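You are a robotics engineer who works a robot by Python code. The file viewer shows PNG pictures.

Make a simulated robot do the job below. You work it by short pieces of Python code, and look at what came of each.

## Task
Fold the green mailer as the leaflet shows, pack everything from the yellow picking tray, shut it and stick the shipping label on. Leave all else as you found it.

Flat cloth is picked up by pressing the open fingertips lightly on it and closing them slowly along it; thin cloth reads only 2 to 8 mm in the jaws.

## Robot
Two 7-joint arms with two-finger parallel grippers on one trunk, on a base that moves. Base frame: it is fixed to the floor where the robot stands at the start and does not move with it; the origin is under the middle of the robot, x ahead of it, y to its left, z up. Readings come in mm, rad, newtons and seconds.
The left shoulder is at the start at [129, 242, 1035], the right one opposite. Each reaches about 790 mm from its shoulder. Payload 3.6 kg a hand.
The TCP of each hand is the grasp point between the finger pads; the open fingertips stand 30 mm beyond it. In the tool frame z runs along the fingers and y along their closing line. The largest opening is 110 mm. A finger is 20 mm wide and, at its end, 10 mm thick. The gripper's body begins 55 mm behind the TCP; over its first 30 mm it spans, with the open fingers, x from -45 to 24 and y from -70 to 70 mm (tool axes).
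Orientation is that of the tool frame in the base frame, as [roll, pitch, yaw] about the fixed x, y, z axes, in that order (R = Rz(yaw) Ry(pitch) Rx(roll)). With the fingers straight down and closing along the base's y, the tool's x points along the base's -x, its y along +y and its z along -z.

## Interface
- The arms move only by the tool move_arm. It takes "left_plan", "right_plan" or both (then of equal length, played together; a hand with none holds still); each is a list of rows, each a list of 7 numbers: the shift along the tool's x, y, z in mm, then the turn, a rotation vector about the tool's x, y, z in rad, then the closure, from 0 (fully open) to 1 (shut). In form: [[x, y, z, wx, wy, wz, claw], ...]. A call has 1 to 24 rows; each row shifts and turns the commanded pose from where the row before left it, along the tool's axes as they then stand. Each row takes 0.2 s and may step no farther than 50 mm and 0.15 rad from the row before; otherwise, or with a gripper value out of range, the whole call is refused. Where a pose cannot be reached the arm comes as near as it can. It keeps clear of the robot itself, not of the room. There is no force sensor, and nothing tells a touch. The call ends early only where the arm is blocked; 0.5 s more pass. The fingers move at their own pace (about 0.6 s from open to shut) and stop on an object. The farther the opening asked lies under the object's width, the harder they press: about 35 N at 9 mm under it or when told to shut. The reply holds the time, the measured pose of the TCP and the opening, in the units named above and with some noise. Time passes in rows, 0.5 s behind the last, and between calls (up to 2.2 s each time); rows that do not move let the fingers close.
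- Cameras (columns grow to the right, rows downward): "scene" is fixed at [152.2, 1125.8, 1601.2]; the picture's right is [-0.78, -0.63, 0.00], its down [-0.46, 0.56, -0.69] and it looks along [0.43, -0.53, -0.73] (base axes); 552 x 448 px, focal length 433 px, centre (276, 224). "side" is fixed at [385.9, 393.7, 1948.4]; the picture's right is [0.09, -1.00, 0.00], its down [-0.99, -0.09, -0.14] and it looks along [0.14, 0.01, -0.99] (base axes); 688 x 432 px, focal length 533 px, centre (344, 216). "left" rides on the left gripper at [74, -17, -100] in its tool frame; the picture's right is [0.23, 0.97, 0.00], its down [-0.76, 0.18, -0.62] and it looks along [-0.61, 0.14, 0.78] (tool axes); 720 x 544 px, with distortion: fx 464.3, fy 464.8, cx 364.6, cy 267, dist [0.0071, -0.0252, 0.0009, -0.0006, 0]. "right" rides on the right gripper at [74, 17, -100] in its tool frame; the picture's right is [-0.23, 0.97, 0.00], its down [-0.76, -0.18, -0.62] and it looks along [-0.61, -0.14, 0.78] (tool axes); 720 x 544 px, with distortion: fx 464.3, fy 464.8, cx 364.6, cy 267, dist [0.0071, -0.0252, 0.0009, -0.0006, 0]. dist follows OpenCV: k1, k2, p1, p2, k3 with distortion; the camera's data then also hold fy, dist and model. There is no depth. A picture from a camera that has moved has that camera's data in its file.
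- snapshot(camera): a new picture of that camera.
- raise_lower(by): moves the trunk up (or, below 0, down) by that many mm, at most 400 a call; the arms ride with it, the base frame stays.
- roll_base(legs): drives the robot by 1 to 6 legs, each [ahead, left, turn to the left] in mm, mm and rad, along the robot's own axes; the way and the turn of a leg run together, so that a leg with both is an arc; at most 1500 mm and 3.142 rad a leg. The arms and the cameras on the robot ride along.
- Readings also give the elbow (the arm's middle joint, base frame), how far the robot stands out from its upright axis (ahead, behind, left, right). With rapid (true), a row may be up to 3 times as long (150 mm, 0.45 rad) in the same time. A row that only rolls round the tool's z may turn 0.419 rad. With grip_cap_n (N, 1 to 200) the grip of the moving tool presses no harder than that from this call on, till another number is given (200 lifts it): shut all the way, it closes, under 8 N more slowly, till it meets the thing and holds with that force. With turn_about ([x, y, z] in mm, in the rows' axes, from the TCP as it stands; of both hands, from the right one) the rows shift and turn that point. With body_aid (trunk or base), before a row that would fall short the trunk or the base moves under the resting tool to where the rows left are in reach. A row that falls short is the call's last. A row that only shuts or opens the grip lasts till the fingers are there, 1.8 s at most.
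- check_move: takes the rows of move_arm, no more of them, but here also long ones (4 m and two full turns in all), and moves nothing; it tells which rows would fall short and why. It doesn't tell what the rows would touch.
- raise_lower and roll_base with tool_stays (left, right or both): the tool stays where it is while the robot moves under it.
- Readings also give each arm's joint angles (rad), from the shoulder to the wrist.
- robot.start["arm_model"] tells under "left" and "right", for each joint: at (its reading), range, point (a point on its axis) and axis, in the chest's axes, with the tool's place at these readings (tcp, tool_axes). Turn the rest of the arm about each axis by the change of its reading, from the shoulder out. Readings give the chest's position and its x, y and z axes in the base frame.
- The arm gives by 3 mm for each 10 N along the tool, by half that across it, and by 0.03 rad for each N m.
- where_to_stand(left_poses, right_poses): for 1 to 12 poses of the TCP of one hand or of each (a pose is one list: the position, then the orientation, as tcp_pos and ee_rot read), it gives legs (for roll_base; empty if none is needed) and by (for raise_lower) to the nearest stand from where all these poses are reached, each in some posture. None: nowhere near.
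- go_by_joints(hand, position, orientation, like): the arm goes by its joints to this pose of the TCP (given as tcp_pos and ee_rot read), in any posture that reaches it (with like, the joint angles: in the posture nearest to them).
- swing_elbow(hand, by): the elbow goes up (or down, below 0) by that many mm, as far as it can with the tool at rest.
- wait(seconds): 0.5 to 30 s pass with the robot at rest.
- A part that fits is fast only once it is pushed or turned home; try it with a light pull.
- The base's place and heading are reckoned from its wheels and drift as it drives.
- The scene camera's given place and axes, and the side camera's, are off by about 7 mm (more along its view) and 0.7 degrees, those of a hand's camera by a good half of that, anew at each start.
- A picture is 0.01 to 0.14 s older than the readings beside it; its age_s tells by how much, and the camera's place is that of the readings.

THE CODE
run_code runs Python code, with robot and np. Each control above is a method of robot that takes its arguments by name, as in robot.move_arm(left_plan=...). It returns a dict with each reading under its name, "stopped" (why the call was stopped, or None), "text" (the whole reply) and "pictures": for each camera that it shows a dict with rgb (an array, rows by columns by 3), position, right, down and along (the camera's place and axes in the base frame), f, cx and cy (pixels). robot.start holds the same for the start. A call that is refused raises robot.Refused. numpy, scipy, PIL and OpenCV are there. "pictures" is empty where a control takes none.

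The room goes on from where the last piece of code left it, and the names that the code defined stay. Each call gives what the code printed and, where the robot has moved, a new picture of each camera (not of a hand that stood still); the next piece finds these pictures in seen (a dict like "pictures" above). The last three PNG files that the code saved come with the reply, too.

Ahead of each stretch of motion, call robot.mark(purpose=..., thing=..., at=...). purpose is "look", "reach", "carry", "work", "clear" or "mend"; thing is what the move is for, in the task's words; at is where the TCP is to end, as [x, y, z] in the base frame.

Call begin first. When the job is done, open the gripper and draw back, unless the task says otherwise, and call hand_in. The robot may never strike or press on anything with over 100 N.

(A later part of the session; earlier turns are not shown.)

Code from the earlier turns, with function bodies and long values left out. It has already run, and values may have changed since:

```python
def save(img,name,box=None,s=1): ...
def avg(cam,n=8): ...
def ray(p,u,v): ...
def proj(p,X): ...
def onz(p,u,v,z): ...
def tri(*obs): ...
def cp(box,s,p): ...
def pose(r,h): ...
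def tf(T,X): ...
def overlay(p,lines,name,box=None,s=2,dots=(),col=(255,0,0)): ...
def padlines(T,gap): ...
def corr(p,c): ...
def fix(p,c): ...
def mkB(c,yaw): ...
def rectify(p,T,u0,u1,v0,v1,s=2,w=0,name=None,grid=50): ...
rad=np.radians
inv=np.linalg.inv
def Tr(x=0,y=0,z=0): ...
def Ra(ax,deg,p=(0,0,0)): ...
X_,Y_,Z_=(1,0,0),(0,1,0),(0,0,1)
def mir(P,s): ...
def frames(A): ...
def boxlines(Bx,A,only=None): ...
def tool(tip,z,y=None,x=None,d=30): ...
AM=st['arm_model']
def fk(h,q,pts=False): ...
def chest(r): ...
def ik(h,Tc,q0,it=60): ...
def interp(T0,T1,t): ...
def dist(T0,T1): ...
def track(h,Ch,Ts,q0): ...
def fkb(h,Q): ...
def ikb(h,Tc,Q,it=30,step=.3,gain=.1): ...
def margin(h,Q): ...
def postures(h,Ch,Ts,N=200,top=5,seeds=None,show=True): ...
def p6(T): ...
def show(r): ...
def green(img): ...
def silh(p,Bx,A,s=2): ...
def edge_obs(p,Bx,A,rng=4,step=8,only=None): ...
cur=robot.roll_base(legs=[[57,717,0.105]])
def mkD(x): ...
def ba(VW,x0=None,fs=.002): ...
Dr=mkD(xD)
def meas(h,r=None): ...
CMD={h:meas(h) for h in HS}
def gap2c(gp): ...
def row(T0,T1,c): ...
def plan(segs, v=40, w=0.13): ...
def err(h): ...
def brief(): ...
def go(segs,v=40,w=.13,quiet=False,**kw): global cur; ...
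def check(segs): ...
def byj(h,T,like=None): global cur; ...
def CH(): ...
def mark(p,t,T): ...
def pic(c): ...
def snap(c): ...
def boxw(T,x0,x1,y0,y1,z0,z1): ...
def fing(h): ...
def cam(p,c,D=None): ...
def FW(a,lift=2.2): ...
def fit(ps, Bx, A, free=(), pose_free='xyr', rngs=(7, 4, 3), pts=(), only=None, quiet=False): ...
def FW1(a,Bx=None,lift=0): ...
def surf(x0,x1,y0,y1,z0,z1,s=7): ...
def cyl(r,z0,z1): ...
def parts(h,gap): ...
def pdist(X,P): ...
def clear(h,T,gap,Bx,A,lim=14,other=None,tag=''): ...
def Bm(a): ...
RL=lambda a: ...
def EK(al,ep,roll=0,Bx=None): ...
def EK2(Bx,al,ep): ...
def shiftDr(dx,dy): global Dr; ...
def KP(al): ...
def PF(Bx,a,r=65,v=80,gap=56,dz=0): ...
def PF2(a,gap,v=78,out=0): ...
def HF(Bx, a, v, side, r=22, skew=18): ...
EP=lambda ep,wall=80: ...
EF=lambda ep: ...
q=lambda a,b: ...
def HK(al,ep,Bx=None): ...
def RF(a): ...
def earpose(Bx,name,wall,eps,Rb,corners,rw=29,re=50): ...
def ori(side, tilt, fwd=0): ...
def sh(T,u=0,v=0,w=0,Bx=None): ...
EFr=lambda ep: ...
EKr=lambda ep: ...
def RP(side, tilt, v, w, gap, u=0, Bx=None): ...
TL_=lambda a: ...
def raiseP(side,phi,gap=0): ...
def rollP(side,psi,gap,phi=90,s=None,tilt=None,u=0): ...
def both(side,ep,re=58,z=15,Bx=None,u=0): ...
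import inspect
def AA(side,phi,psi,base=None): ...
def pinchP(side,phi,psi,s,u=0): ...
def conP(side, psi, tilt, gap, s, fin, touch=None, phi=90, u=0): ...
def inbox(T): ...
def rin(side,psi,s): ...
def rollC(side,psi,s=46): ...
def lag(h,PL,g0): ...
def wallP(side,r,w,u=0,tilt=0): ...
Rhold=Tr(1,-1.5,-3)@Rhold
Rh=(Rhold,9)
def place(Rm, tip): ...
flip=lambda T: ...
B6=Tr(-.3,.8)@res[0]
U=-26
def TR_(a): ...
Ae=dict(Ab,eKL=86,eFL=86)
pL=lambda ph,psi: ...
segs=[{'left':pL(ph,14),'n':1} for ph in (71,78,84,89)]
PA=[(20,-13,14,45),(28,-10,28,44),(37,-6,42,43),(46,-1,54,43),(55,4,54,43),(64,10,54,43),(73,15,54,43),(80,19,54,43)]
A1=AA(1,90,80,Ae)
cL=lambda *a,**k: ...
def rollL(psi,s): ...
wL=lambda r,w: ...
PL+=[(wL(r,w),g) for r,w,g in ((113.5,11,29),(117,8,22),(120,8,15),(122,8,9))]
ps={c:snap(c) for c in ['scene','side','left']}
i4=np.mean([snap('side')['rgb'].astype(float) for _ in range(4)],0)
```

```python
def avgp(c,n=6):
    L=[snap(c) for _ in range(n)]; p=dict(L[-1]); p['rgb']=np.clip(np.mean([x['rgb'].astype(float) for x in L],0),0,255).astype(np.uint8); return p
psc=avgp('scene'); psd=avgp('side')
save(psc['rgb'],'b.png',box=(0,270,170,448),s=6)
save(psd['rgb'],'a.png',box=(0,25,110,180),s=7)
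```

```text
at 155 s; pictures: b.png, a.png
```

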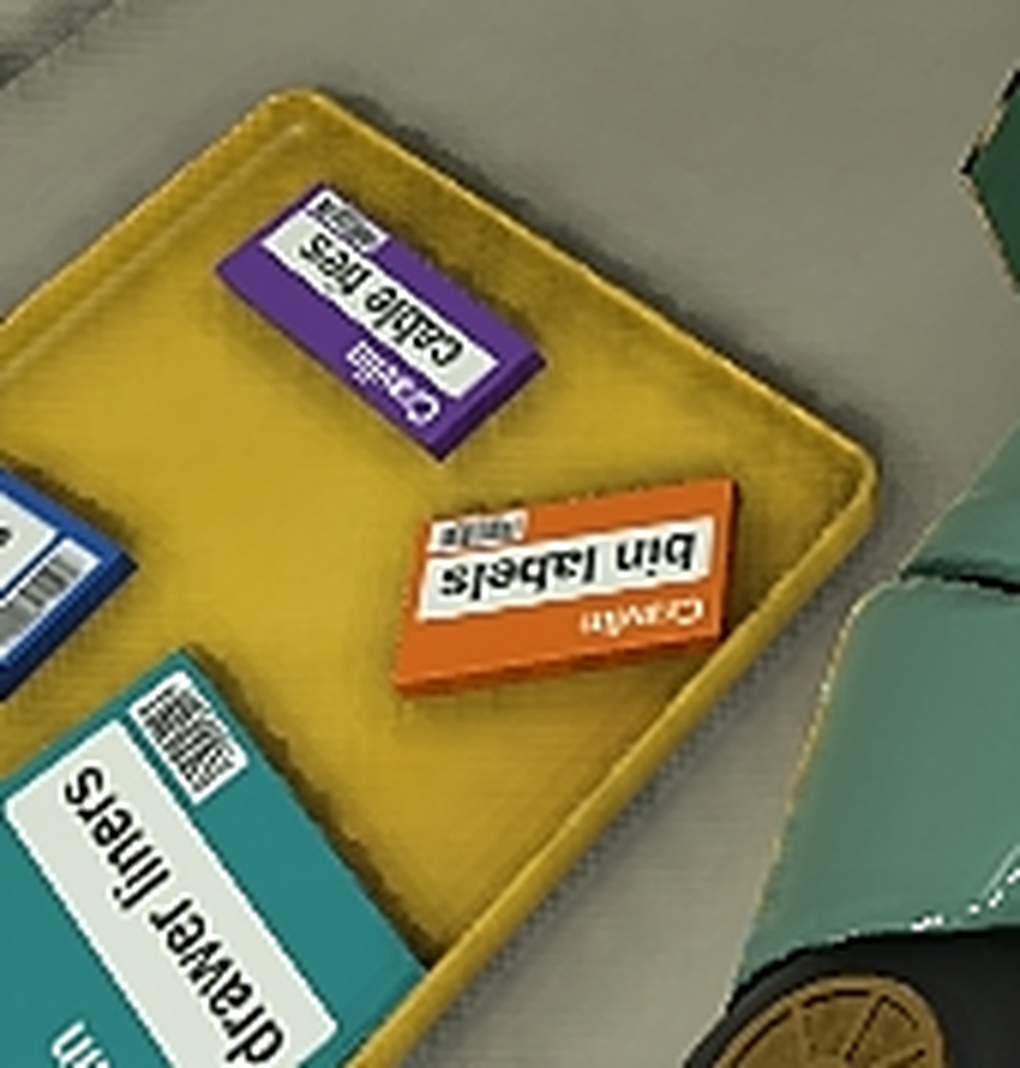

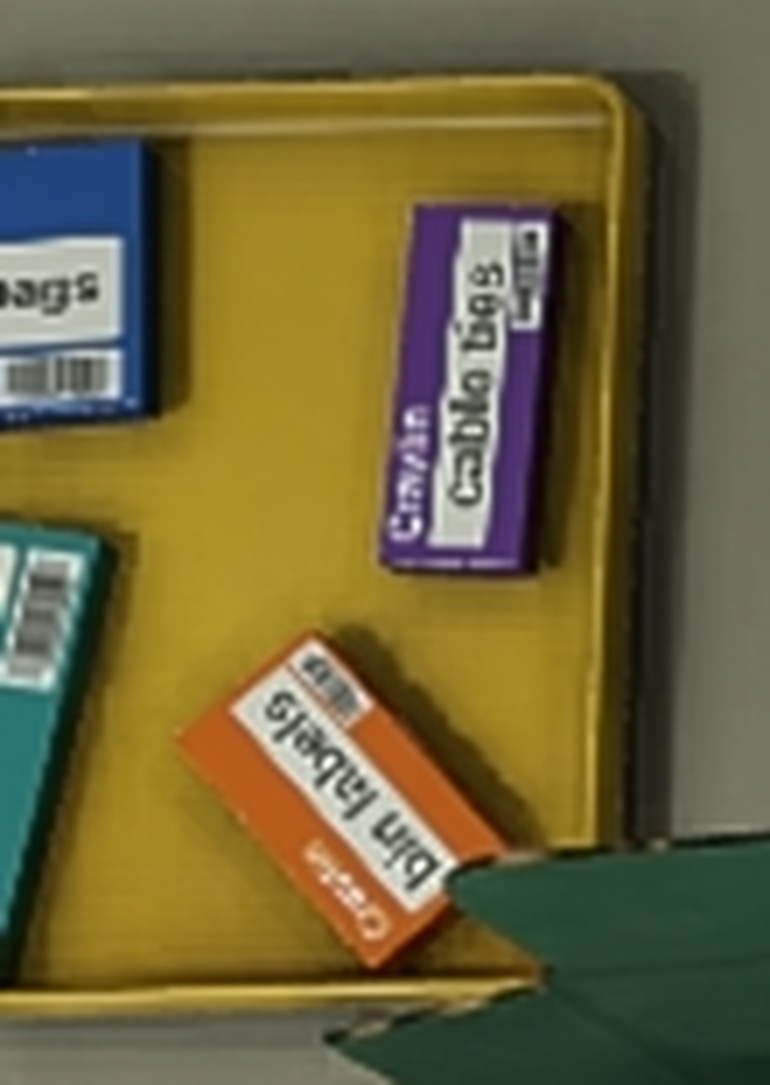

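```python
S_=lambda p: (psc,*cp((0,270),6,p)); D_=lambda p: (psd,*cp((0,25),7,p))
obs={'pur far-right':((322,181),(552,203)),'pur far-left':((214,264),(411,203)),'pur near-left':((425,447),(377,559)),'pur near-right':((535,350),(522,562)),
 'or A':((424,521),(313,629)),'or B':((392,684),(176,737)),'or C':((722,632),(372,968)),
 'teal':((180,648),(102,535)),'blue':((122,551),(143,410)),
 'tray far':((296,92),(612,84))}
for k,(a,b) in obs.items():
    X,e=tri(S_(a),D_(b)); print(k,np.round(X,1),e)
print('or D',onz(*S_((731,478)),815))
print('teal near',onz(*S_((420,968)),815), onz(*D_((0,960)),815))
print('blue far',onz(*D_((140,138)),825))
print('tray near corner',onz(*S_((872,468)),830),onz(*S_((360,1060)),830))
```

```text
pur far-right [ 858.3 1016.9  816.3] [1.1, 1.1]
pur far-left [ 853.4 1059.8  819.6] [0.5, 0.5]
pur near-left [ 737.7 1054.   815. ] [0.5, 0.5]
pur near-right [ 741.2 1009.5  813.5] [0.6, 0.6]
or A [ 713.2 1069.3  816.7] [0.1, 0.1]
or B [ 675.2 1106.8  814.7] [0.5, 0.5]
or C [ 607.2 1032.9  817. ] [0.5, 0.5]
teal [ 738.2 1141.5  813.9] [0.5, 0.5]
blue [ 780.1 1135.3  816.1] [0.6, 0.6]
tray far [ 897.6 1001.8  820.3] [1.4, 1.4]
or D [648.4 997.7 815. ]
teal near [ 594.  1149.5  815. ] [ 600.4 1148.6  815. ]
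blue far [ 865.4 1145.4  825. ]
tray near corner [606.1 969.7 830. ] [ 577.4 1173.3  830. ]
at 155 s; pictures: none, as the robot has not moved
```

```python
save(psd['rgb'],'a.png',box=(0,260,400,432),s=3.4)
save(psc['rgb'],'b.png',box=(250,130,552,448),s=3.2)
def vp(x,y,z,yaw,tilt=0):   # closing axis across the direction yaw; hand leans back (towards -yaw direction) by tilt; camera on the near side
    d=np.array([np.cos(rad(yaw)),np.sin(rad(yaw)),0]); return tool((x,y,z),np.array([0,0,-np.cos(rad(tilt))])+np.sin(rad(tilt))*d,x=-d)
for tl in (0,20):
    P=[vp(661,1051,806,47,tl),vp(798,1035,806,3,tl),vp(665,1195,806,-5,tl),vp(825,1200,806,95,0),vp(489,733,815,100,0)]
    r=robot.where_to_stand(left_poses=[list(map(float,p6(inv(Dr)@T))) for T in P]); print(tl,r['text'][:300])
print(robot.start['text'][:2500])
print(np.round(Dr,3))
```

```text
0 legs: [[225.0, 150.0, 0.0], [0.0, 0.0, -0.524]]
by: 0.0
20 legs: [[225.0, 150.0, 0.0], [0.0, 0.0, -0.524]]
by: 0.0
time_s: 0.0
left_tcp_pos: [341.8, 419.0, 1032.6]
left_ee_rot: [-3.141, 0.0, -3.141]
left_finger_gap: 110.0
left_joint angles: [0.78, 2.377, -0.281, 2.168, 2.852, -1.712, 0.752]
left_elbow: [54.8, 463.3, 1247.2]
right_tcp_pos: [406.6, 68.4, 1116.3]
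right_ee_rot: [3.141, 0.0, 3.141]
right_finger_gap: 109.8
right_joint angles: [2.641, -0.003, -1.55, 1.408, -1.534, 2.093, -2.384]
right_elbow: [355.6, -210.4, 1250.6]
trunk travel left (down, up): [-154.0, 609.0]
robot x, y, heading: [0.6, 0.9, 0.002]
stands out: [465.0, 280.0, 537.0, 295.0]
chest position: [112.0, 1.1, 1041.5]
chest axes: [[0.9516, -0.0001, -0.3074], [0.0, 1.0, -0.0002], [0.3074, 0.0002, 0.9516]]
[[ 1.  -0.   0.   5.2]
 [ 0.   1.   0.  -7.3]
 [ 0.   0.   1.   0. ]
 [ 0.   0.   0.   1. ]]
at 155 s; pictures: scene, side, a.png, b.png
```

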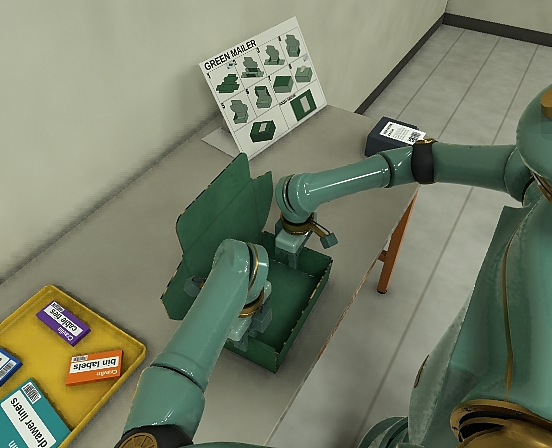

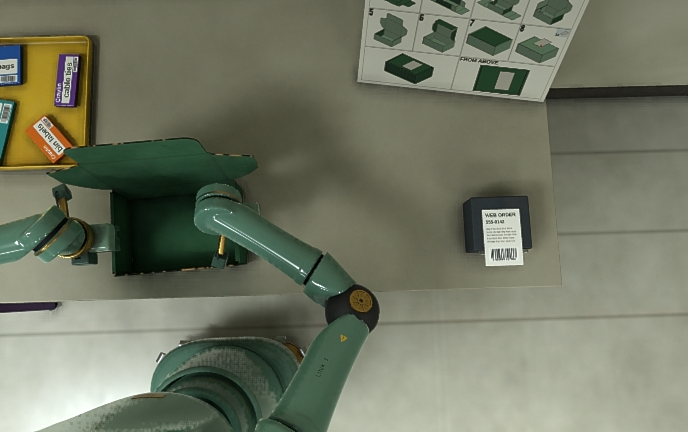

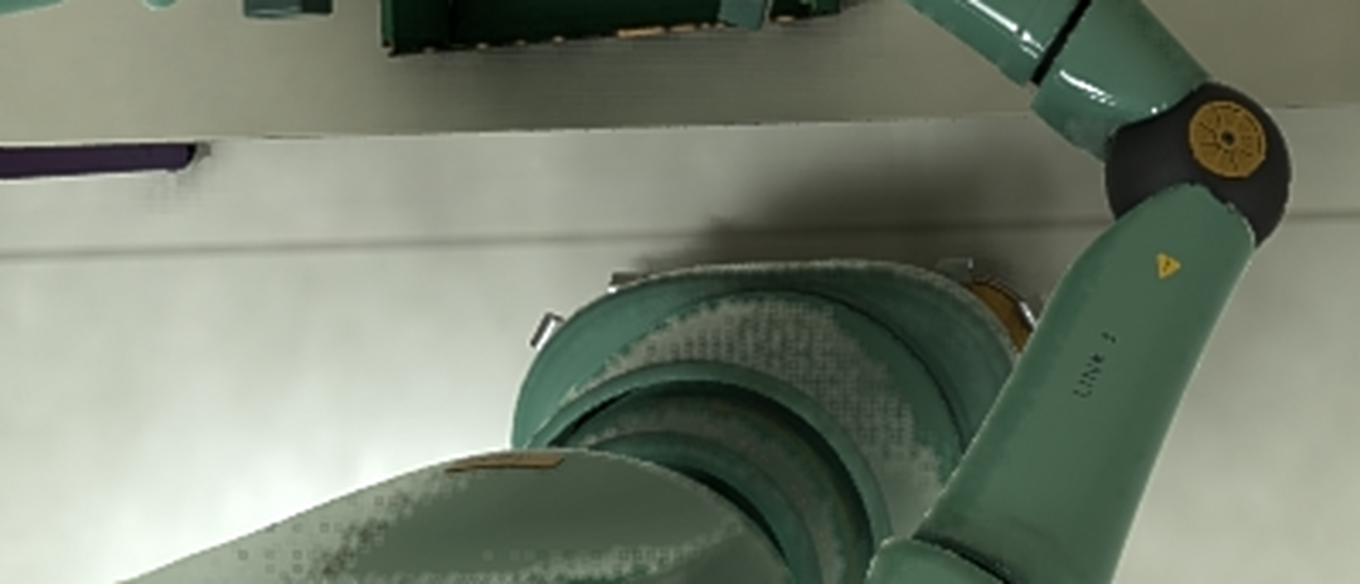

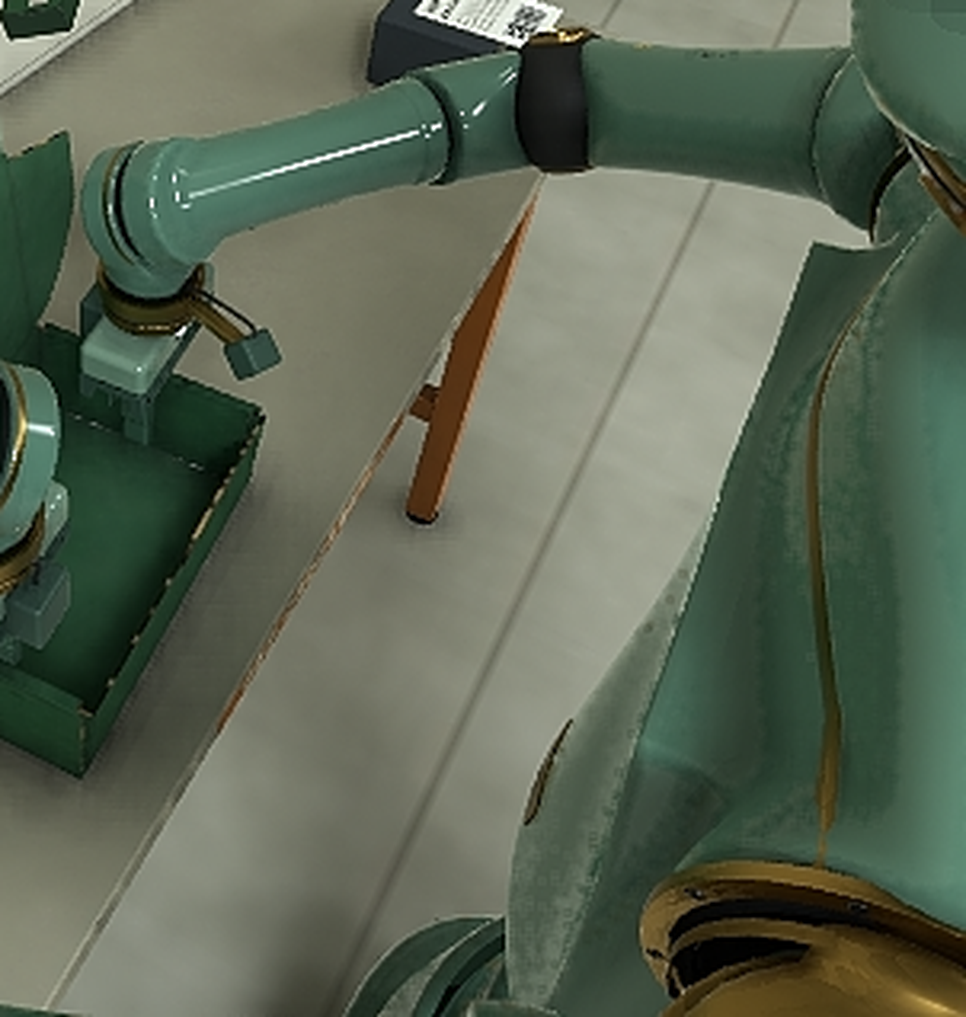

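```python
S2=lambda p: (psc,*cp((250,130),3.2,p)); D2=lambda p: (psd,*cp((0,260),3.4,p))
print('plate R',tri(S2((571,721)),D2((562,459)))); print('plate L',tri(S2((527,822)),D2((447,469))))
for z in (0,30,150): print('purple',z,onz(*D2((195,160)),z).round(),onz(*D2((0,175)),z).round())
for z in (100,200,300): print('base front',z,onz(*D2((780,261)),z).round(),onz(*D2((513,430)),z).round(),onz(*D2((620,280)),z).round(),onz(*D2((975,280)),z).round())
for z in (300,400,500,600): print('ring',z,onz(*D2((770,290)),z).round(),onz(*D2((700,362)),z).round(),onz(*D2((700,385)),z).round(),'| scene',onz(*S2((345,1015)),z).round(),onz(*S2((450,920)),z).round())
for z in (800,900,1000,1100): print('chest front',z,onz(*D2((530,449)),z).round(),'| scene',onz(*S2((510,900)),z).round(),onz(*S2((600,690)),z).round())
print('leg',onz(*S2((423,520)),0).round())
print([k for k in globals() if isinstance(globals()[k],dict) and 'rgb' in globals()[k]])
```

```text
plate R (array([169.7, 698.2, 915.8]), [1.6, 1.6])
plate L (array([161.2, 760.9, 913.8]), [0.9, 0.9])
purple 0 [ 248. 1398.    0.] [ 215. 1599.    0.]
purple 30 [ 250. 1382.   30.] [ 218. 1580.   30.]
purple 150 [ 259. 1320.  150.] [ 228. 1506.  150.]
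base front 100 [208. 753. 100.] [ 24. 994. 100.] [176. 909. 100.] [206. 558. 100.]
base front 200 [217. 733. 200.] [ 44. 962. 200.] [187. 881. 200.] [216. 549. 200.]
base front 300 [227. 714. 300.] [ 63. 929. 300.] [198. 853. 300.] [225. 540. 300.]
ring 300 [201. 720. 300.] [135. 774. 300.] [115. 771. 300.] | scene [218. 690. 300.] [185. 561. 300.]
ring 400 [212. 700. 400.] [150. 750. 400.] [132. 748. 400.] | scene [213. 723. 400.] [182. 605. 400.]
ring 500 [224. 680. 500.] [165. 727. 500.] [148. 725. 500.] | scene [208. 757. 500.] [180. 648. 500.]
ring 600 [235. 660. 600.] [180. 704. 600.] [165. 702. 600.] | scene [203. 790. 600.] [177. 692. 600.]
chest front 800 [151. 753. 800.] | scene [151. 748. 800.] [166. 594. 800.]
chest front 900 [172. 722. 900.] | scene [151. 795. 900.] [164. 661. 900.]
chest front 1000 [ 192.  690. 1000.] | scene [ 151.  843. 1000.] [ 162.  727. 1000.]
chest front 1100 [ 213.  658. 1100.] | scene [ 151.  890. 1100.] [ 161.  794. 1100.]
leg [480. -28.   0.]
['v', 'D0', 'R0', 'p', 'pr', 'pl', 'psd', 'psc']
at 155 s; pictures: none, as the robot has not moved
```

```python
def loc(p,O,ex): 
    X=onz(*p,816)[:2]-np.array(O); ex=np.array([np.cos(rad(ex)),np.sin(rad(ex))]); return np.round([X@ex,X@np.array([-ex[1],ex[0]])],1)
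print('orange band',[loc(S_(p),(713.2,1069.3),47.4).tolist() for p in ((424,560),(417,620),(713,518),(708,578),(432,523),(527,513),(392,684),(722,632))])
print('purple band',[loc(S_(p),(858.3,1016.9),3.2).tolist() for p in ((295,214),(257,245),(498,363),(462,402),(322,190),(388,238),(214,264),(425,447))])
print('teal band',[loc(S_(p),(738.2,1141.5),-3).tolist() for p in ((118,718),(5,803),(336,1025),(180,668),(248,760),(128,708),(420,968))])
print('blue band',[loc(D_(p),(780.1,1135.3),-85).tolist() for p in ((120,340),(120,237),(120,395),(120,350),(0,400),(140,138))])
print(onz(*D_((140,138)),816),onz(*D_((0,143)),816),onz(*D_((0,420)),816))
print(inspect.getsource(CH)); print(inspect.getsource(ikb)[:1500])
```

```text
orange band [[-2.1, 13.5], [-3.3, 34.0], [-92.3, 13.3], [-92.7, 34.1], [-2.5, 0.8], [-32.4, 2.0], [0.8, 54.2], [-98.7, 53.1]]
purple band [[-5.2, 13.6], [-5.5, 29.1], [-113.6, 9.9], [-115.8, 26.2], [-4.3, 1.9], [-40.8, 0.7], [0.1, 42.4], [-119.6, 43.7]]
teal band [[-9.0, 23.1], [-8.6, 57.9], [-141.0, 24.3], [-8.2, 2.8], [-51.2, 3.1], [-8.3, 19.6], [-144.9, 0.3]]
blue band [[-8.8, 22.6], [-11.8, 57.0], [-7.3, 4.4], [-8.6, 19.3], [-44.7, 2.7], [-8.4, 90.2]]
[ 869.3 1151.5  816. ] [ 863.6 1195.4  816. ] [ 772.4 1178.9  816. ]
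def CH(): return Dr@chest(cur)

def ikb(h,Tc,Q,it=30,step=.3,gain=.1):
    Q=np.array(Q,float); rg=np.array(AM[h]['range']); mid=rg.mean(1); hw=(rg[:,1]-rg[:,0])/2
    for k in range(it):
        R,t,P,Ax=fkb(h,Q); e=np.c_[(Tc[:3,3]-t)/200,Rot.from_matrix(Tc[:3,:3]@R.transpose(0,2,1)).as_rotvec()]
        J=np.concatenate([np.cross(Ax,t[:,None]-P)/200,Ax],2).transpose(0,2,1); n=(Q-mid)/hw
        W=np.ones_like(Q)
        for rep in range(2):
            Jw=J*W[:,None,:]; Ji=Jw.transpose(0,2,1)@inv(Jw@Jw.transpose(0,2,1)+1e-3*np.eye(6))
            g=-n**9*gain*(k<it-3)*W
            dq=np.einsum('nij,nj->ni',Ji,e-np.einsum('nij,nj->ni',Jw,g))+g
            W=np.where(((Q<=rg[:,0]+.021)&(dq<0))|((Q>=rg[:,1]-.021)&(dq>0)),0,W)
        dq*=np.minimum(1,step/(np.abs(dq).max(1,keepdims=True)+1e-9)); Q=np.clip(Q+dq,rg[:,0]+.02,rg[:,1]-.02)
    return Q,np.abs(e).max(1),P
at 155 s; pictures: none, as the robot has not moved
```

```python
def chestAt(x,y,th,z):
    f=(1200-z)/158.5; T=Tr(x,y,0)@Ra(Z_,np.degrees(th))@Tr(49+63*f,0,z)@Ra(Y_,7.8+10.1*f); return T
print(np.round(CH(),2)); print(np.round(chestAt(14.2,710.5,.127,1200),2))
def vq(x,y,z,az,tilt=0):   # camera towards azimuth az (deg); tilt>0 leans the wrist to the camera side
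    d=np.array([np.cos(rad(az)),np.sin(rad(az)),0]); return tool((x,y,z),np.array([0,0,-np.cos(rad(tilt))])-np.sin(rad(tilt))*d,x=d)
ql=np.array(cur['left_joint angles'])
def edge(x,y): return (402-.1078*(y-200)-x)*np.cos(rad(6.15))
bx=tf(B6,[8,0,0])
def tour(tp=0,tb=0):
    up=lambda T,h=130: Tr(0,0,h)@T
    a=vq(666,1191,806,-3); a2=vq(bx[0],bx[1],805,-79.3); b=vq(818,1204,806,-85,tb); c=vq(790,1035,806,183,tp); c2=vq(bx[0],bx[1]-35,835,190.7); d=vq(661,1051,806,227)
    via=lambda az: vq(470,1010,940,az)
    return [via(10),up(a),a,up(a),via(-60),up(a2),a2,up(a2),via(-80),up(b,60),b,up(b,60),via(-80),up(a2),via(-130),up(c,60),c,up(c,60),via(190),up(c2,100),c2,up(c2,100),via(210),up(d,60),d]
out=[]
for z in (1200,1120,1060):
  for th in (.1,-.1,-.25,-.4):
    for y in (880,940,1000):
        x=402-.1078*(y-200)-(215+(1200-z)*.17)/.994; Ch=chestAt(x,y,th,z); sL=tf(Ch,[17,242,0])
        wr=lambda T: np.linalg.norm(tf(T,[0,0,-215])-sL)
        Ts=tour(); out.append((round(max(wr(Ts[i]) for i in (2,6,10,16,20))),z,th,y,round(x),[round(wr(Ts[i])) for i in (2,6,10,16,20)],round(min(wr(T) for T in Ts))))
for o in sorted(out)[:14]: print(o)
print(AM['left'].keys()); print(np.round(AM['left']['point'],0).tolist() if 'point' in AM['left'] else '', AM['left'].get('tcp'))
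```

```text
[[   1.    -0.1    0.1   60.9]
 [   0.1    1.     0.   716.9]
 [  -0.1    0.     1.  1200.2]
 [   0.     0.     0.     1. ]]
[[   1.    -0.1    0.1   62.8]
 [   0.1    1.     0.   716.7]
 [  -0.1    0.     1.  1200. ]
 [   0.     0.     0.     1. ]]
(538, 1060, -0.4, 940, 82, [386, 434, 538, 509, 466], 248)
(538, 1060, -0.4, 1000, 76, [385, 491, 538, 528, 523], 283)
(544, 1060, -0.4, 880, 88, [396, 379, 544, 496, 410], 223)
(551, 1120, -0.4, 940, 92, [401, 453, 551, 526, 480], 236)
(552, 1120, -0.4, 1000, 86, [402, 508, 552, 545, 537], 275)
(557, 1120, -0.4, 880, 99, [409, 399, 557, 512, 425], 207)
(562, 1060, -0.25, 940, 82, [410, 473, 562, 542, 505], 282)
(565, 1060, -0.25, 880, 88, [414, 419, 565, 527, 449], 253)
(565, 1060, -0.25, 1000, 76, [414, 529, 565, 564, 561], 319)
(578, 1120, -0.25, 940, 92, [427, 489, 578, 559, 516], 273)
(580, 1120, -0.25, 880, 99, [430, 436, 580, 544, 462], 241)
(580, 1200, -0.4, 940, 106, [434, 489, 580, 559, 511], 245)
(582, 1120, -0.25, 1000, 86, [431, 544, 582, 581, 572], 313)
(582, 1200, -0.4, 1000, 99, [437, 542, 582, 579, 565], 286)
dict_keys(['at', 'range', 'point', 'axis', 'slides', 'tcp', 'tool_axes'])
[[19.0, 174.0, 0.0], [19.0, 242.0, 0.0], [-28.0, 306.0, 48.0], [-115.0, 463.0, 176.0], [-26.0, 463.0, 212.0], [163.0, 419.0, 243.0], [180.0, 419.0, 190.0]] [221.2, 418.7, 61.9]
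at 155 s; pictures: none, as the robot has not moved
```

```python
Ab=dict(K=88,F=87,lid=-3,eKL=90,eFL=90,eKR=90,eFR=90,oL=90,tL=90,iL=90,oR=90,tR=90,iR=90)
def LA(l,al=0,tau=0,base=None): A=dict(base or Ab); A.update(lid=l,dL=al,dR=al,tuck=tau); return A
def flapP(side,l,al,a=100,d=45,lam=18,camout=True,Bx=None,base=None):
    F=(B6 if Bx is None else Bx)@frames(LA(l,al,base=base))['dL' if side>0 else 'dR']
    z=-np.array([np.cos(rad(lam)),side*np.sin(rad(lam)),0]); return F@tool((162+a,side*(114+d),0),z,x=(0,side*(1 if camout else -1),0))
def tuckP(side,l,tau,s=50,v=80,gam=20,camup=True,Bx=None,base=None):
    F=(B6 if Bx is None else Bx)@frames(LA(l,90,tau,base))['tuck']
    z=-np.array([np.sin(rad(gam)),side*np.cos(rad(gam)),0]); return F@tool((320.5+s,side*v,0),z,x=(-1 if camup else 1,0,0) if gam<45 else (0,side*(1 if camup else -1),0))
qr=np.array(cur['right_joint angles'])
for z in (1200,1110):
    Ch2=chestAt(27,646,.187,z); print('--- chest',z)
    for co,lam in ((True,18),(False,25)):
        Ts=[flapP(1,-3,0,lam=lam,camout=co)@Tr(0,0,-55)]+[flapP(1,-3,a,lam=lam,camout=co) for a in (0,30,60,93)]+[flapP(1,l,93,lam=lam,camout=co) for l in (25,55)]
        print('left camout',co); postures('left',Ch2,Ts,N=300,top=3)
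    Ts=[flapP(-1,-3,0)@Tr(0,0,-55)]+[flapP(-1,-3,a) for a in (0,30,60,93)]+[flapP(-1,l,93) for l in (25,55)]
    print('right'); postures('right',Ch2,Ts,N=300,top=3)
for al in (0,30,60,93):
    clear('left',flapP(1,-3,al,lam=25,camout=False),3,B6,LA(-3,al),25,None,'cam-in %d'%al)
    clear('left',flapP(1,-3,al),3,B6,LA(-3,al),25,(flapP(-1,-3,al),3),'cam-out %d'%al)
clear('left',flapP(1,55,93),3,B6,LA(55,93),25,(flapP(-1,55,93),3),'cam-out 55')
```

```text
--- chest 1200
left camout True
 mg 0.17 err 0.000 jump 0.21 [1.47, 0.52, -0.97, 1.26, 2.36, -2.3, -0.01] -> [1.05, 0.59, -1.84, 2.27, 0.32, -2.21, 2.56] elb [ 297. 1080. 1146.] [ 232. 1083. 1024.]
 mg 0.02 err 0.542 jump 0.69 [1.65, 0.59, -1.32, 1.26, -2.05, 2.01, 1.61] -> [-0.44, -0.38, -0.14, 2.21, -2.84, 0.39, 2.32] elb [ 290. 1096. 1189.] [-58. 754. 940.]
 mg 0.02 err 0.621 jump 0.48 [2.27, -0.38, 2.51, 1.26, 0.54, 1.67, 0.55] -> [1.76, -0.38, 2.55, 2.35, 1.66, 2.84, -0.88] elb [ 326.  846. 1336.] [ 358.  852. 1174.]
left camout False
 mg 0.02 err 0.000 jump 0.21 [1.25, 0.4, -0.51, 1.27, 2.39, -2.68, -2.94] -> [0.96, 0.58, -1.82, 2.2, 0.1, -2.18, -0.62] elb [ 298. 1054. 1091.] [ 216. 1078. 1005.]
 mg 0.02 err 0.239 jump 0.58 [2.05, 0.62, -2.07, 1.27, -1.21, 1.48, -1.54] -> [2.13, -0.38, -2.55, 2.22, -2.84, 1.92, 2.4] elb [ 274. 1101. 1274.] [ 338.  817. 1291.]
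 mg 0.02 err 0.239 jump 0.59 [1.59, 0.65, -1.26, 1.27, -1.95, 1.94, -1.55] -> [2.13, -0.38, -2.55, 2.22, -2.84, 1.92, 2.4] elb [ 278. 1109. 1177.] [ 338.  817. 1291.]
right
 mg 0.17 err 0.000 jump 0.21 [1.47, 0.52, -0.97, 1.27, 2.36, -2.3, -0.01] -> [1.06, 0.58, -1.84, 2.27, 0.32, -2.22, 2.56] elb [ 437.  340. 1146.] [ 378.  315. 1024.]
 mg 0.02 err 0.545 jump 0.69 [1.63, 0.59, -1.29, 1.27, -2.08, 2.03, 1.61] -> [-0.44, -0.38, -0.14, 2.21, -2.84, 0.38, 2.32] elb [ 437.  324. 1185.] [-13. 514. 940.]
 mg 0.02 err 0.625 jump 0.48 [2.27, -0.38, 2.52, 1.27, 0.54, 1.67, 0.55] -> [1.76, -0.38, 2.55, 2.35, 1.66, 2.84, -0.88] elb [ 378.  568. 1336.] [ 411.  575. 1174.]
--- chest 1110
left camout True
 mg 0.02 err 0.070 jump 0.66 [1.82, 0.62, -1.14, 1.38, 2.65, -2.33, 0.15] -> [1.0, 0.51, -1.54, 2.49, 0.53, -2.6, 2.46] elb [ 319. 1109. 1123.] [ 257. 1065.  901.]
 mg 0.02 err 0.329 jump 0.34 [-0.96, 2.48, 1.41, 1.38, 2.74, -1.88, -0.22] -> [-1.13, 2.55, 0.86, 2.49, 0.71, -1.88, 2.81] elb [ 296. 1114. 1198.] [ 319. 1107. 1142.]
 mg 0.02 err 0.477 jump 1.35 [-0.81, 2.52, 1.16, 1.38, -1.38, 1.74, 1.7] -> [-1.13, 2.55, 0.86, 2.49, 0.71, -1.88, 2.81] elb [ 289. 1105. 1230.] [ 319. 1107. 1142.]
left camout False
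 mg 0.02 err 0.064 jump 0.46 [1.61, 0.59, -0.8, 1.4, 2.67, -2.52, -2.85] -> [2.14, -0.19, -2.55, 2.49, 1.83, -2.84, 1.14] elb [ 320. 1106. 1074.] [ 387.  883. 1182.]
 mg 0.02 err 0.188 jump 0.44 [2.31, 0.7, -1.98, 1.4, -1.28, 1.66, -1.47] -> [2.55, -0.38, -2.55, 2.49, -2.84, 1.79, 2.62] elb [ 277. 1122. 1220.] [ 330.  815. 1279.]
 mg 0.02 err 0.188 jump 0.44 [1.81, 0.7, -1.16, 1.4, -2.01, 2.16, -1.51] -> [2.55, -0.38, -2.55, 2.49, -2.84, 1.79, 2.62] elb [ 303. 1127. 1118.] [ 330.  815. 1279.]
right
 mg 0.02 err 0.081 jump 0.73 [1.82, 0.62, -1.14, 1.38, 2.65, -2.33, 0.16] -> [1.11, 0.51, -1.64, 2.49, 0.73, -2.75, 2.69] elb [ 468.  321. 1122.] [412. 345. 920.]
 mg 0.02 err 0.329 jump 0.33 [-0.96, 2.48, 1.41, 1.38, 2.74, -1.88, -0.22] -> [-1.13, 2.54, 0.87, 2.49, 0.72, -1.88, 2.8] elb [ 449.  309. 1198.] [ 467.  323. 1142.]
 mg 0.02 err 0.480 jump 1.36 [-0.8, 2.52, 1.14, 1.38, -1.36, 1.72, 1.7] -> [-1.13, 2.55, 0.87, 2.49, 0.72, -1.88, 2.8] elb [ 437.  316. 1233.] [ 467.  324. 1142.]
cam-in 0 f+/dL 1, f-/dL 1
cam-out 0 f+/dL 1, f-/dL 1, hands 285
cam-in 30 f+/dL 1, f-/dL 1
cam-out 30 f+/dL 1, f-/dL 2, hands 250
cam-in 60 f+/dL 1, f-/dL 2, cam/tuck 25
cam-out 60 f+/dL 2, f-/dL 1, hands 169
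cam-in 93 f+/dL 1, f-/dL 1, cam/tuck 23
cam-out 93 f+/dL 1, f-/dL 2, hands 93
cam-out 55 f+/eFL 19, f+/oL 13, f+/tL 13, f+/iL 14, f+/dL 2, f-/eFL 23, f-/oL 20, f-/tL 16, f-/iL 16, f-/dL 1, hands 93
at 155 s; pictures: none, as the robot has not moved
```

```python
def tour2(tp=10):
    up=lambda T,h=130: Tr(0,0,h)@T
    a=vq(666,1191,805,177); a2=vq(bx[0],bx[1],805,100.7); b=vq(818,1208,805,95); c=vq(795,1035,805,183,tp); c2=vq(bx[0],bx[1]-35,835,190.7,tp); d=vq(661,1051,805,227)
    via=lambda az: vq(480,1020,930,az)
    return [up(a,110),a,up(a,90),via(130),up(a2,110),a2,up(a2,110),via(98),up(b,60),b,up(b,60),via(98),up(a2,110),via(150),up(c,60),c,up(c,60),via(190),up(c2,90),c2,up(c2,90),via(210),up(d,60),d]
seed=[1.1,0.51,-1.0,1.83,2.05,-2.0,-1.2]
for z,th,y,m in ((1200,-.4,940,215),(1200,-.5,950,215),(1200,-.6,960,220),(1130,-.35,940,228),(1130,-.45,940,228)):
    x=402-.1078*(y-200)-m/.994; Ch=chestAt(x,y,th,z); print(z,th,round(x),y)
    o=postures('left',Ch,tour2(),N=150,top=1)
    if o: print('   q4',np.round(o[0][[1,5,9,15,19,23],3],2),'q7',np.round(o[0][[1,5,9,15,19,23],6],2))
```

```text
1200 -0.4 106 940
 mg 0.03 err 0.000 jump 0.23 [0.51, 1.15, -0.27, 1.83, 2.02, -2.24, 1.51] -> [1.57, 0.95, -1.95, 1.69, 1.78, -1.3, 2.37] elb [ 441. 1366. 1082.] [ 540. 1277. 1159.]
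   q4 [1.7 1.4 0.7 1.2 1.4 1.7] q7 [ 1.2  0.9 -0.8  1.3  2.6  2.4]
1200 -0.5 105 950
 mg 0.02 err 0.040 jump 0.20 [0.12, 1.21, 0.09, 1.91, 2.03, -2.19, 1.51] -> [1.56, 1.09, -1.95, 1.77, 1.74, -1.28, 2.42] elb [ 445. 1373. 1090.] [ 552. 1281. 1163.]
   q4 [1.8 1.5 0.9 1.3 1.4 1.8] q7 [ 1.3  1.  -0.7  1.4  2.6  2.4]
1200 -0.6 99 960
 mg 0.02 err 0.075 jump 0.19 [1.92, 1.71, -1.96, 1.95, 1.99, -1.69, 1.32] -> [1.54, 1.22, -1.93, 1.82, 1.72, -1.28, 2.44] elb [ 458. 1386. 1183.] [ 558. 1283. 1165.]
   q4 [1.8 1.6 0.9 1.4 1.5 1.8] q7 [ 1.2  1.  -0.7  1.4  2.7  2.4]
1130 -0.35 93 940
 mg 0.02 err 0.009 jump 0.20 [1.03, 1.28, -0.65, 1.87, 2.26, -2.28, 1.6] -> [1.87, 0.96, -2.01, 1.81, 1.93, -1.42, 2.43] elb [ 454. 1378. 1070.] [ 537. 1291. 1130.]
   q4 [1.8 1.5 0.9 1.3 1.4 1.8] q7 [ 1.4  1.1 -0.6  1.4  2.6  2.4]
1130 -0.45 93 940
 mg 0.02 err 0.071 jump 0.18 [0.38, 1.45, -0.04, 1.93, 2.24, -2.13, 1.5] -> [1.85, 1.15, -1.99, 1.91, 1.9, -1.45, 2.46] elb [ 450. 1380. 1093.] [ 541. 1295. 1125.]
   q4 [1.9 1.7 1.  1.4 1.6 1.9] q7 [ 1.4  1.2 -0.6  1.5  2.6  2.5]
at 155 s; pictures: none, as the robot has not moved
```

```python
def baseT(x,y,th): return Tr(x,y,0)@Ra(Z_,np.degrees(th))
rx,ry,rth=cur['robot x, y, heading'] if 'robot x, y, heading' in cur else (None,)*3
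Bnow=Dr@baseT(rx,ry,rth); Bnew=baseT(102,935,-.38); print(Bnow[:2,3],edge(102,935))
PreT=vq(666,1191,805+150,177)           # over the teal carton, after the drive
E=Bnow@inv(Bnew)@PreT; print('travel pose',np.round(p6(E),2))
Ch=CH()
oE=postures('left',Ch,[E],N=300,top=4)
S=CMD['left']; S=Tr(-30,190,100)@S; print(np.round(p6(S),2))
oS=postures('left',Ch,[CMD['left'],Tr(0,0,40)@CMD['left'],S],seeds=[ql])
q0=oS[0][-1]
Qs=[]
for like in ([1.1,0.9,-1.0,1.83,2.05,-2.0,1.2],[1.6,1.2,-1.6,1.83,2.0,-1.7,1.2]):
    Q,e,P=ikb('left',inv(Ch)@E,np.array([like]),60); q1=Q[0]; print('end',q1.round(2),e.round(3)); Qs.append(q1)
    QQ=q0+np.linspace(0,1,11)[:,None]*(q1-q0); R,t,P,Ax=fkb('left',QQ)
    for i in range(11):
        T=np.eye(4); T[:3,:3]=R[i]; T[:3,3]=t[i]; T=Ch@T; print('  ',T[:3,3].round(),T[:3,2].round(2),'wrist',tf(Ch,P[i,5]).round(),'elb',tf(Ch,P[i,3]).round())
```

```text
[ 12.2 710.5] 219.49644896591278
travel pose [ 379.4 1209.2  985.    -3.1    0.    -2.7]
 mg 0.58 err 0.000 jump 0.00 [-0.53, 1.98, 0.34, 1.82, 2.2, -1.36, 1.11] -> [-0.53, 1.98, 0.34, 1.82, 2.2, -1.36, 1.11] elb [ 115. 1252. 1286.] [ 115. 1252. 1286.]
 mg 0.69 err 0.000 jump 0.00 [0.83, 1.27, -0.59, 1.82, 2.14, -2.17, 1.5] -> [0.83, 1.27, -0.59, 1.82, 2.14, -2.17, 1.5] elb [  98. 1261. 1130.] [  98. 1261. 1130.]
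 mg 0.70 err 0.000 jump 0.00 [1.89, 1.37, -1.86, 1.82, 2.13, -1.76, 1.31] -> [1.89, 1.37, -1.86, 1.82, 2.13, -1.76, 1.31] elb [  98. 1268. 1206.] [  98. 1268. 1206.]
 mg 0.26 err 0.000 jump 0.00 [2.23, -0.14, 2.25, 1.82, 0.82, 1.09, 1.84] -> [2.23, -0.14, 2.25, 1.82, 0.82, 1.09, 1.84] elb [ 329.  974. 1337.] [ 329.  974. 1337.]
[ 408.9 1047.5 1008.3    3.1    0.     0.2]
 mg 0.50 err 0.000 jump 0.09 [1.62, 0.48, -1.78, 1.82, -2.19, 1.61, 0.94] -> [1.93, 1.05, -1.84, 2.01, -2.05, 1.75, 0.46] elb [ 320. 1113. 1165.] [ 192. 1236. 1229.]
end [ 1.1  1.4 -1.   1.8  2.1 -2.   1.4] [0.]
   [ 409. 1047. 1008.] [ 0.  0. -1.] wrist [ 409. 1047. 1198.] elb [ 192. 1236. 1229.]
   [ 418.  981. 1022.] [ 0.  -0.4 -0.9] wrist [ 410. 1060. 1195.] elb [ 185. 1240. 1217.]
   [ 443.  932. 1068.] [ 0.2 -0.7 -0.7] wrist [ 411. 1073. 1192.] elb [ 178. 1244. 1205.]
   [ 485.  924. 1127.] [ 0.4 -0.9 -0.3] wrist [ 411. 1088. 1188.] elb [ 169. 1248. 1195.]
   [ 535.  962. 1173.] [ 0.7 -0.8 -0.1] wrist [ 409. 1104. 1185.] elb [ 160. 1251. 1186.]
   [ 576. 1034. 1184.] [ 0.9 -0.5  0. ] wrist [ 407. 1121. 1182.] elb [ 150. 1255. 1178.]
   [ 590. 1114. 1153.] [ 1.  -0.1 -0.1] wrist [ 403. 1138. 1179.] elb [ 140. 1258. 1172.]
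   [ 570. 1177. 1096.] [ 0.9  0.1 -0.4] wrist [ 399. 1156. 1177.] elb [ 129. 1260. 1167.]
   [ 518. 1210. 1037.] [ 0.7  0.2 -0.7] wrist [ 393. 1174. 1175.] elb [ 118. 1263. 1164.]
   [ 450. 1216.  997.] [ 0.3  0.1 -0.9] wrist [ 387. 1192. 1175.] elb [ 107. 1265. 1162.]
   [ 379. 1209.  985.] [ 0. -0. -1.] wrist [ 379. 1209. 1175.] elb [  96. 1267. 1162.]
end [ 1.6  1.4 -1.6  1.8  2.1 -1.8  1.3] [0.]
   [ 409. 1047. 1008.] [ 0.  0. -1.] wrist [ 409. 1047. 1198.] elb [ 192. 1236. 1229.]
   [ 415.  989. 1021.] [ 0.  -0.4 -0.9] wrist [ 410. 1062. 1196.] elb [ 183. 1241. 1224.]
   [ 437.  944. 1061.] [ 0.1 -0.7 -0.7] wrist [ 410. 1078. 1193.] elb [ 175. 1245. 1218.]
   [ 477.  933. 1115.] [ 0.4 -0.8 -0.4] wrist [ 409. 1094. 1191.] elb [ 166. 1249. 1213.]
   [ 526.  965. 1159.] [ 0.6 -0.8 -0.1] wrist [ 407. 1110. 1188.] elb [ 156. 1253. 1209.]
   [ 568. 1030. 1173.] [ 0.9 -0.5 -0.1] wrist [ 405. 1126. 1186.] elb [ 147. 1256. 1205.]
   [ 585. 1107. 1150.] [ 1.  -0.2 -0.2] wrist [ 401. 1143. 1183.] elb [ 137. 1259. 1201.]
   [ 568. 1173. 1099.] [ 0.9  0.1 -0.4] wrist [ 397. 1159. 1181.] elb [ 127. 1262. 1198.]
   [ 520. 1211. 1042.] [ 0.7  0.2 -0.7] wrist [ 392. 1176. 1179.] elb [ 117. 1265. 1196.]
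   [ 451. 1219. 1000.] [ 0.3  0.1 -0.9] wrist [ 386. 1193. 1177.] elb [ 107. 1267. 1194.]
   [ 379. 1209.  985.] [ 0. -0. -1.] wrist [ 379. 1209. 1175.] elb [  97. 1269. 1192.]
at 155 s; pictures: none, as the robot has not moved
```

```python
Rpark=Bnow@vq(430,-260,965,215)
R1=Tr(0,0,85)@Rhold
S=Tr(0,0,0)@vq(395,1135,990,10.7)
La=sh(CMD['left'],u=-12,v=8,w=30)
mark('clear','green mailer',S)
segs=[{'rg':24,'left':La,'n':1},{'right':R1,'left':interp(La,S,.3),'lg':60,'n':3},{'right':Rpark,'left':S,'lg':110}]
r=check([{k:v for k,v in s.items() if k!='n'} for s in segs])
if 'every row' in r['text']:
    go(segs,v=45,w=.14)
```

```text
every row is in reach
rows 9
t 157.2 stopped: None chest z 1199.5
  left [ 396.8 1135.1 1021.4] err [1.8 0.1 1.4] [ 0.3 -0.  -0.2] gap 110.0 q [1.81, 1.25, -1.65, 1.94, -2.16, 1.92, 0.11] elb [ 134. 1266. 1206.]
  right [472.3 508.5 994.3] err [ 0.   0.  -0.7] [-0.1 -0.2 -0.1] gap 23.9 q [1.25, 0.95, -1.06, 2.05, 2.22, -2.27, 1.22] elb [ 321.  274. 1123.]
at 157 s; pictures: scene, right, left, side
```

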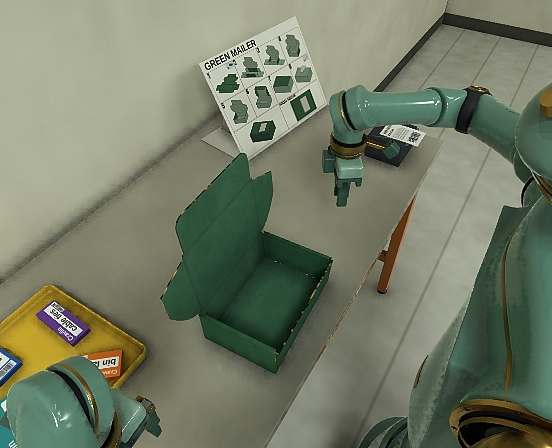

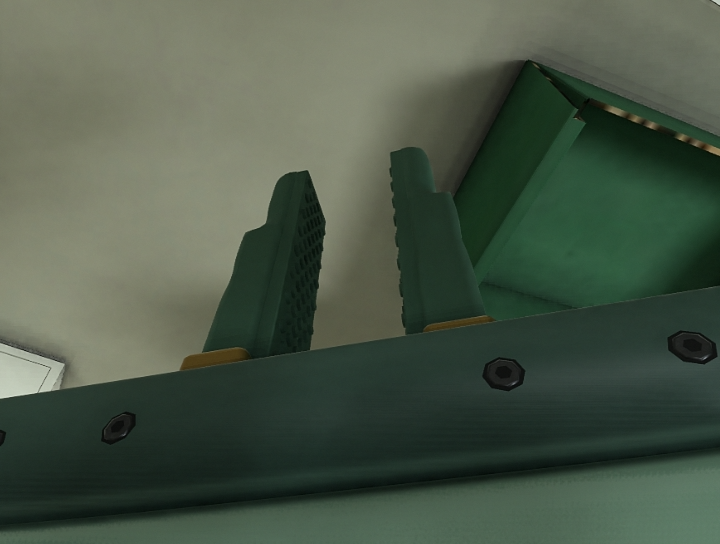

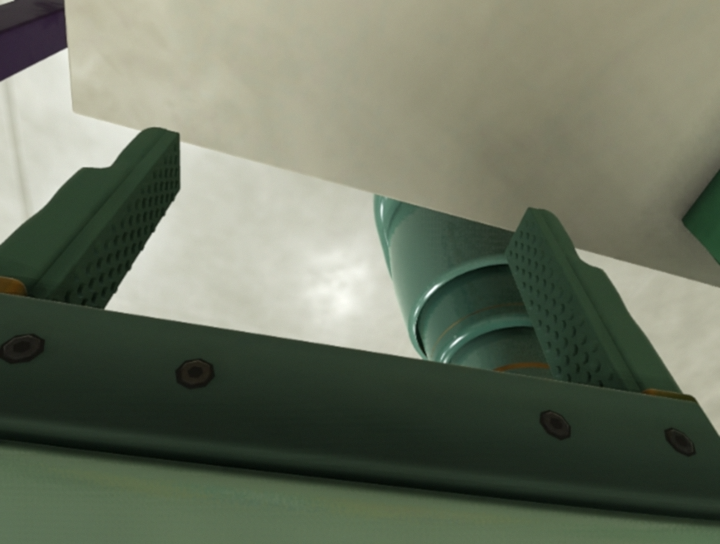

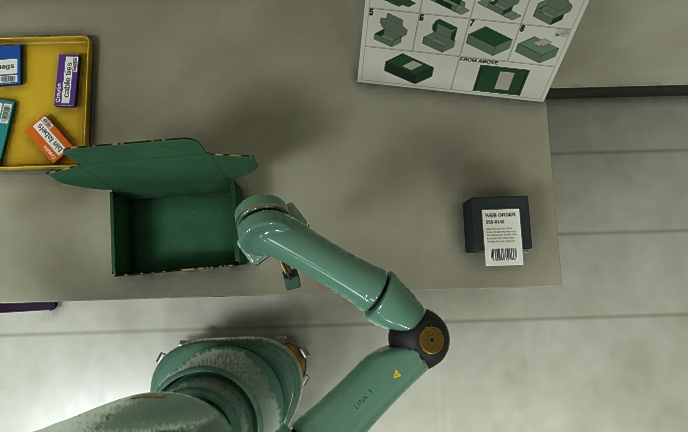

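```python
psc=avgp('scene'); psd=avgp('side'); pr0=avgp('right',3)
res=fit([psc,psd],B6,Ab,free=('K','F','lid','tuck','dL','dR'),only=['base','F','K','lid','tuck','oL','oR','tL','tR','dL','dR'])
B7=res[0]; A7=res[1]
overlay(psc,boxlines(B7,A7),'b.png',box=(150,140,350,390),s=4)
overlay(psd,boxlines(B7,A7),'a.png',box=(40,125,280,290),s=5)
mark('reach','drawer liners in the yellow picking tray',vq(666,1191,805,177))
try:
    byj('left',Tr(0,0,10)@E,like=[1.4,1.35,-1.3,1.82,2.13,-1.9,1.35])
except robot.Refused as e: print('refused',e)
```

```text
n [212, 245] rms 0.87 pos [489.4 735.9 800.8] rpy [ 0.  0. 10.] {'K': (87.5, 1.1), 'F': (87.0, 0.4), 'lid': (-2.0, 1.6), 'tuck': (0.6, 0.9), 'dL': (2.2, 0.8), 'dR': (1.0, 0.9)}
t 162.8 stopped: None chest z 1200.6
  left [ 380.4 1210.   994.5] err [ 1.   0.8 -0.5] [-0.1  0.2 -0.1] gap 110.0 q [1.39, 1.37, -1.25, 1.82, 2.15, -1.95, 1.4] elb [  95. 1275. 1182.]
  right [472.4 508.5 994. ] err [ 0.1  0.  -1. ] [-0.2 -0.1 -0.1] gap 23.9 q [1.25, 0.95, -1.05, 2.05, 2.22, -2.27, 1.22] elb [ 321.  274. 1123.]
at 163 s; pictures: scene, left, side, b.png, a.png
```

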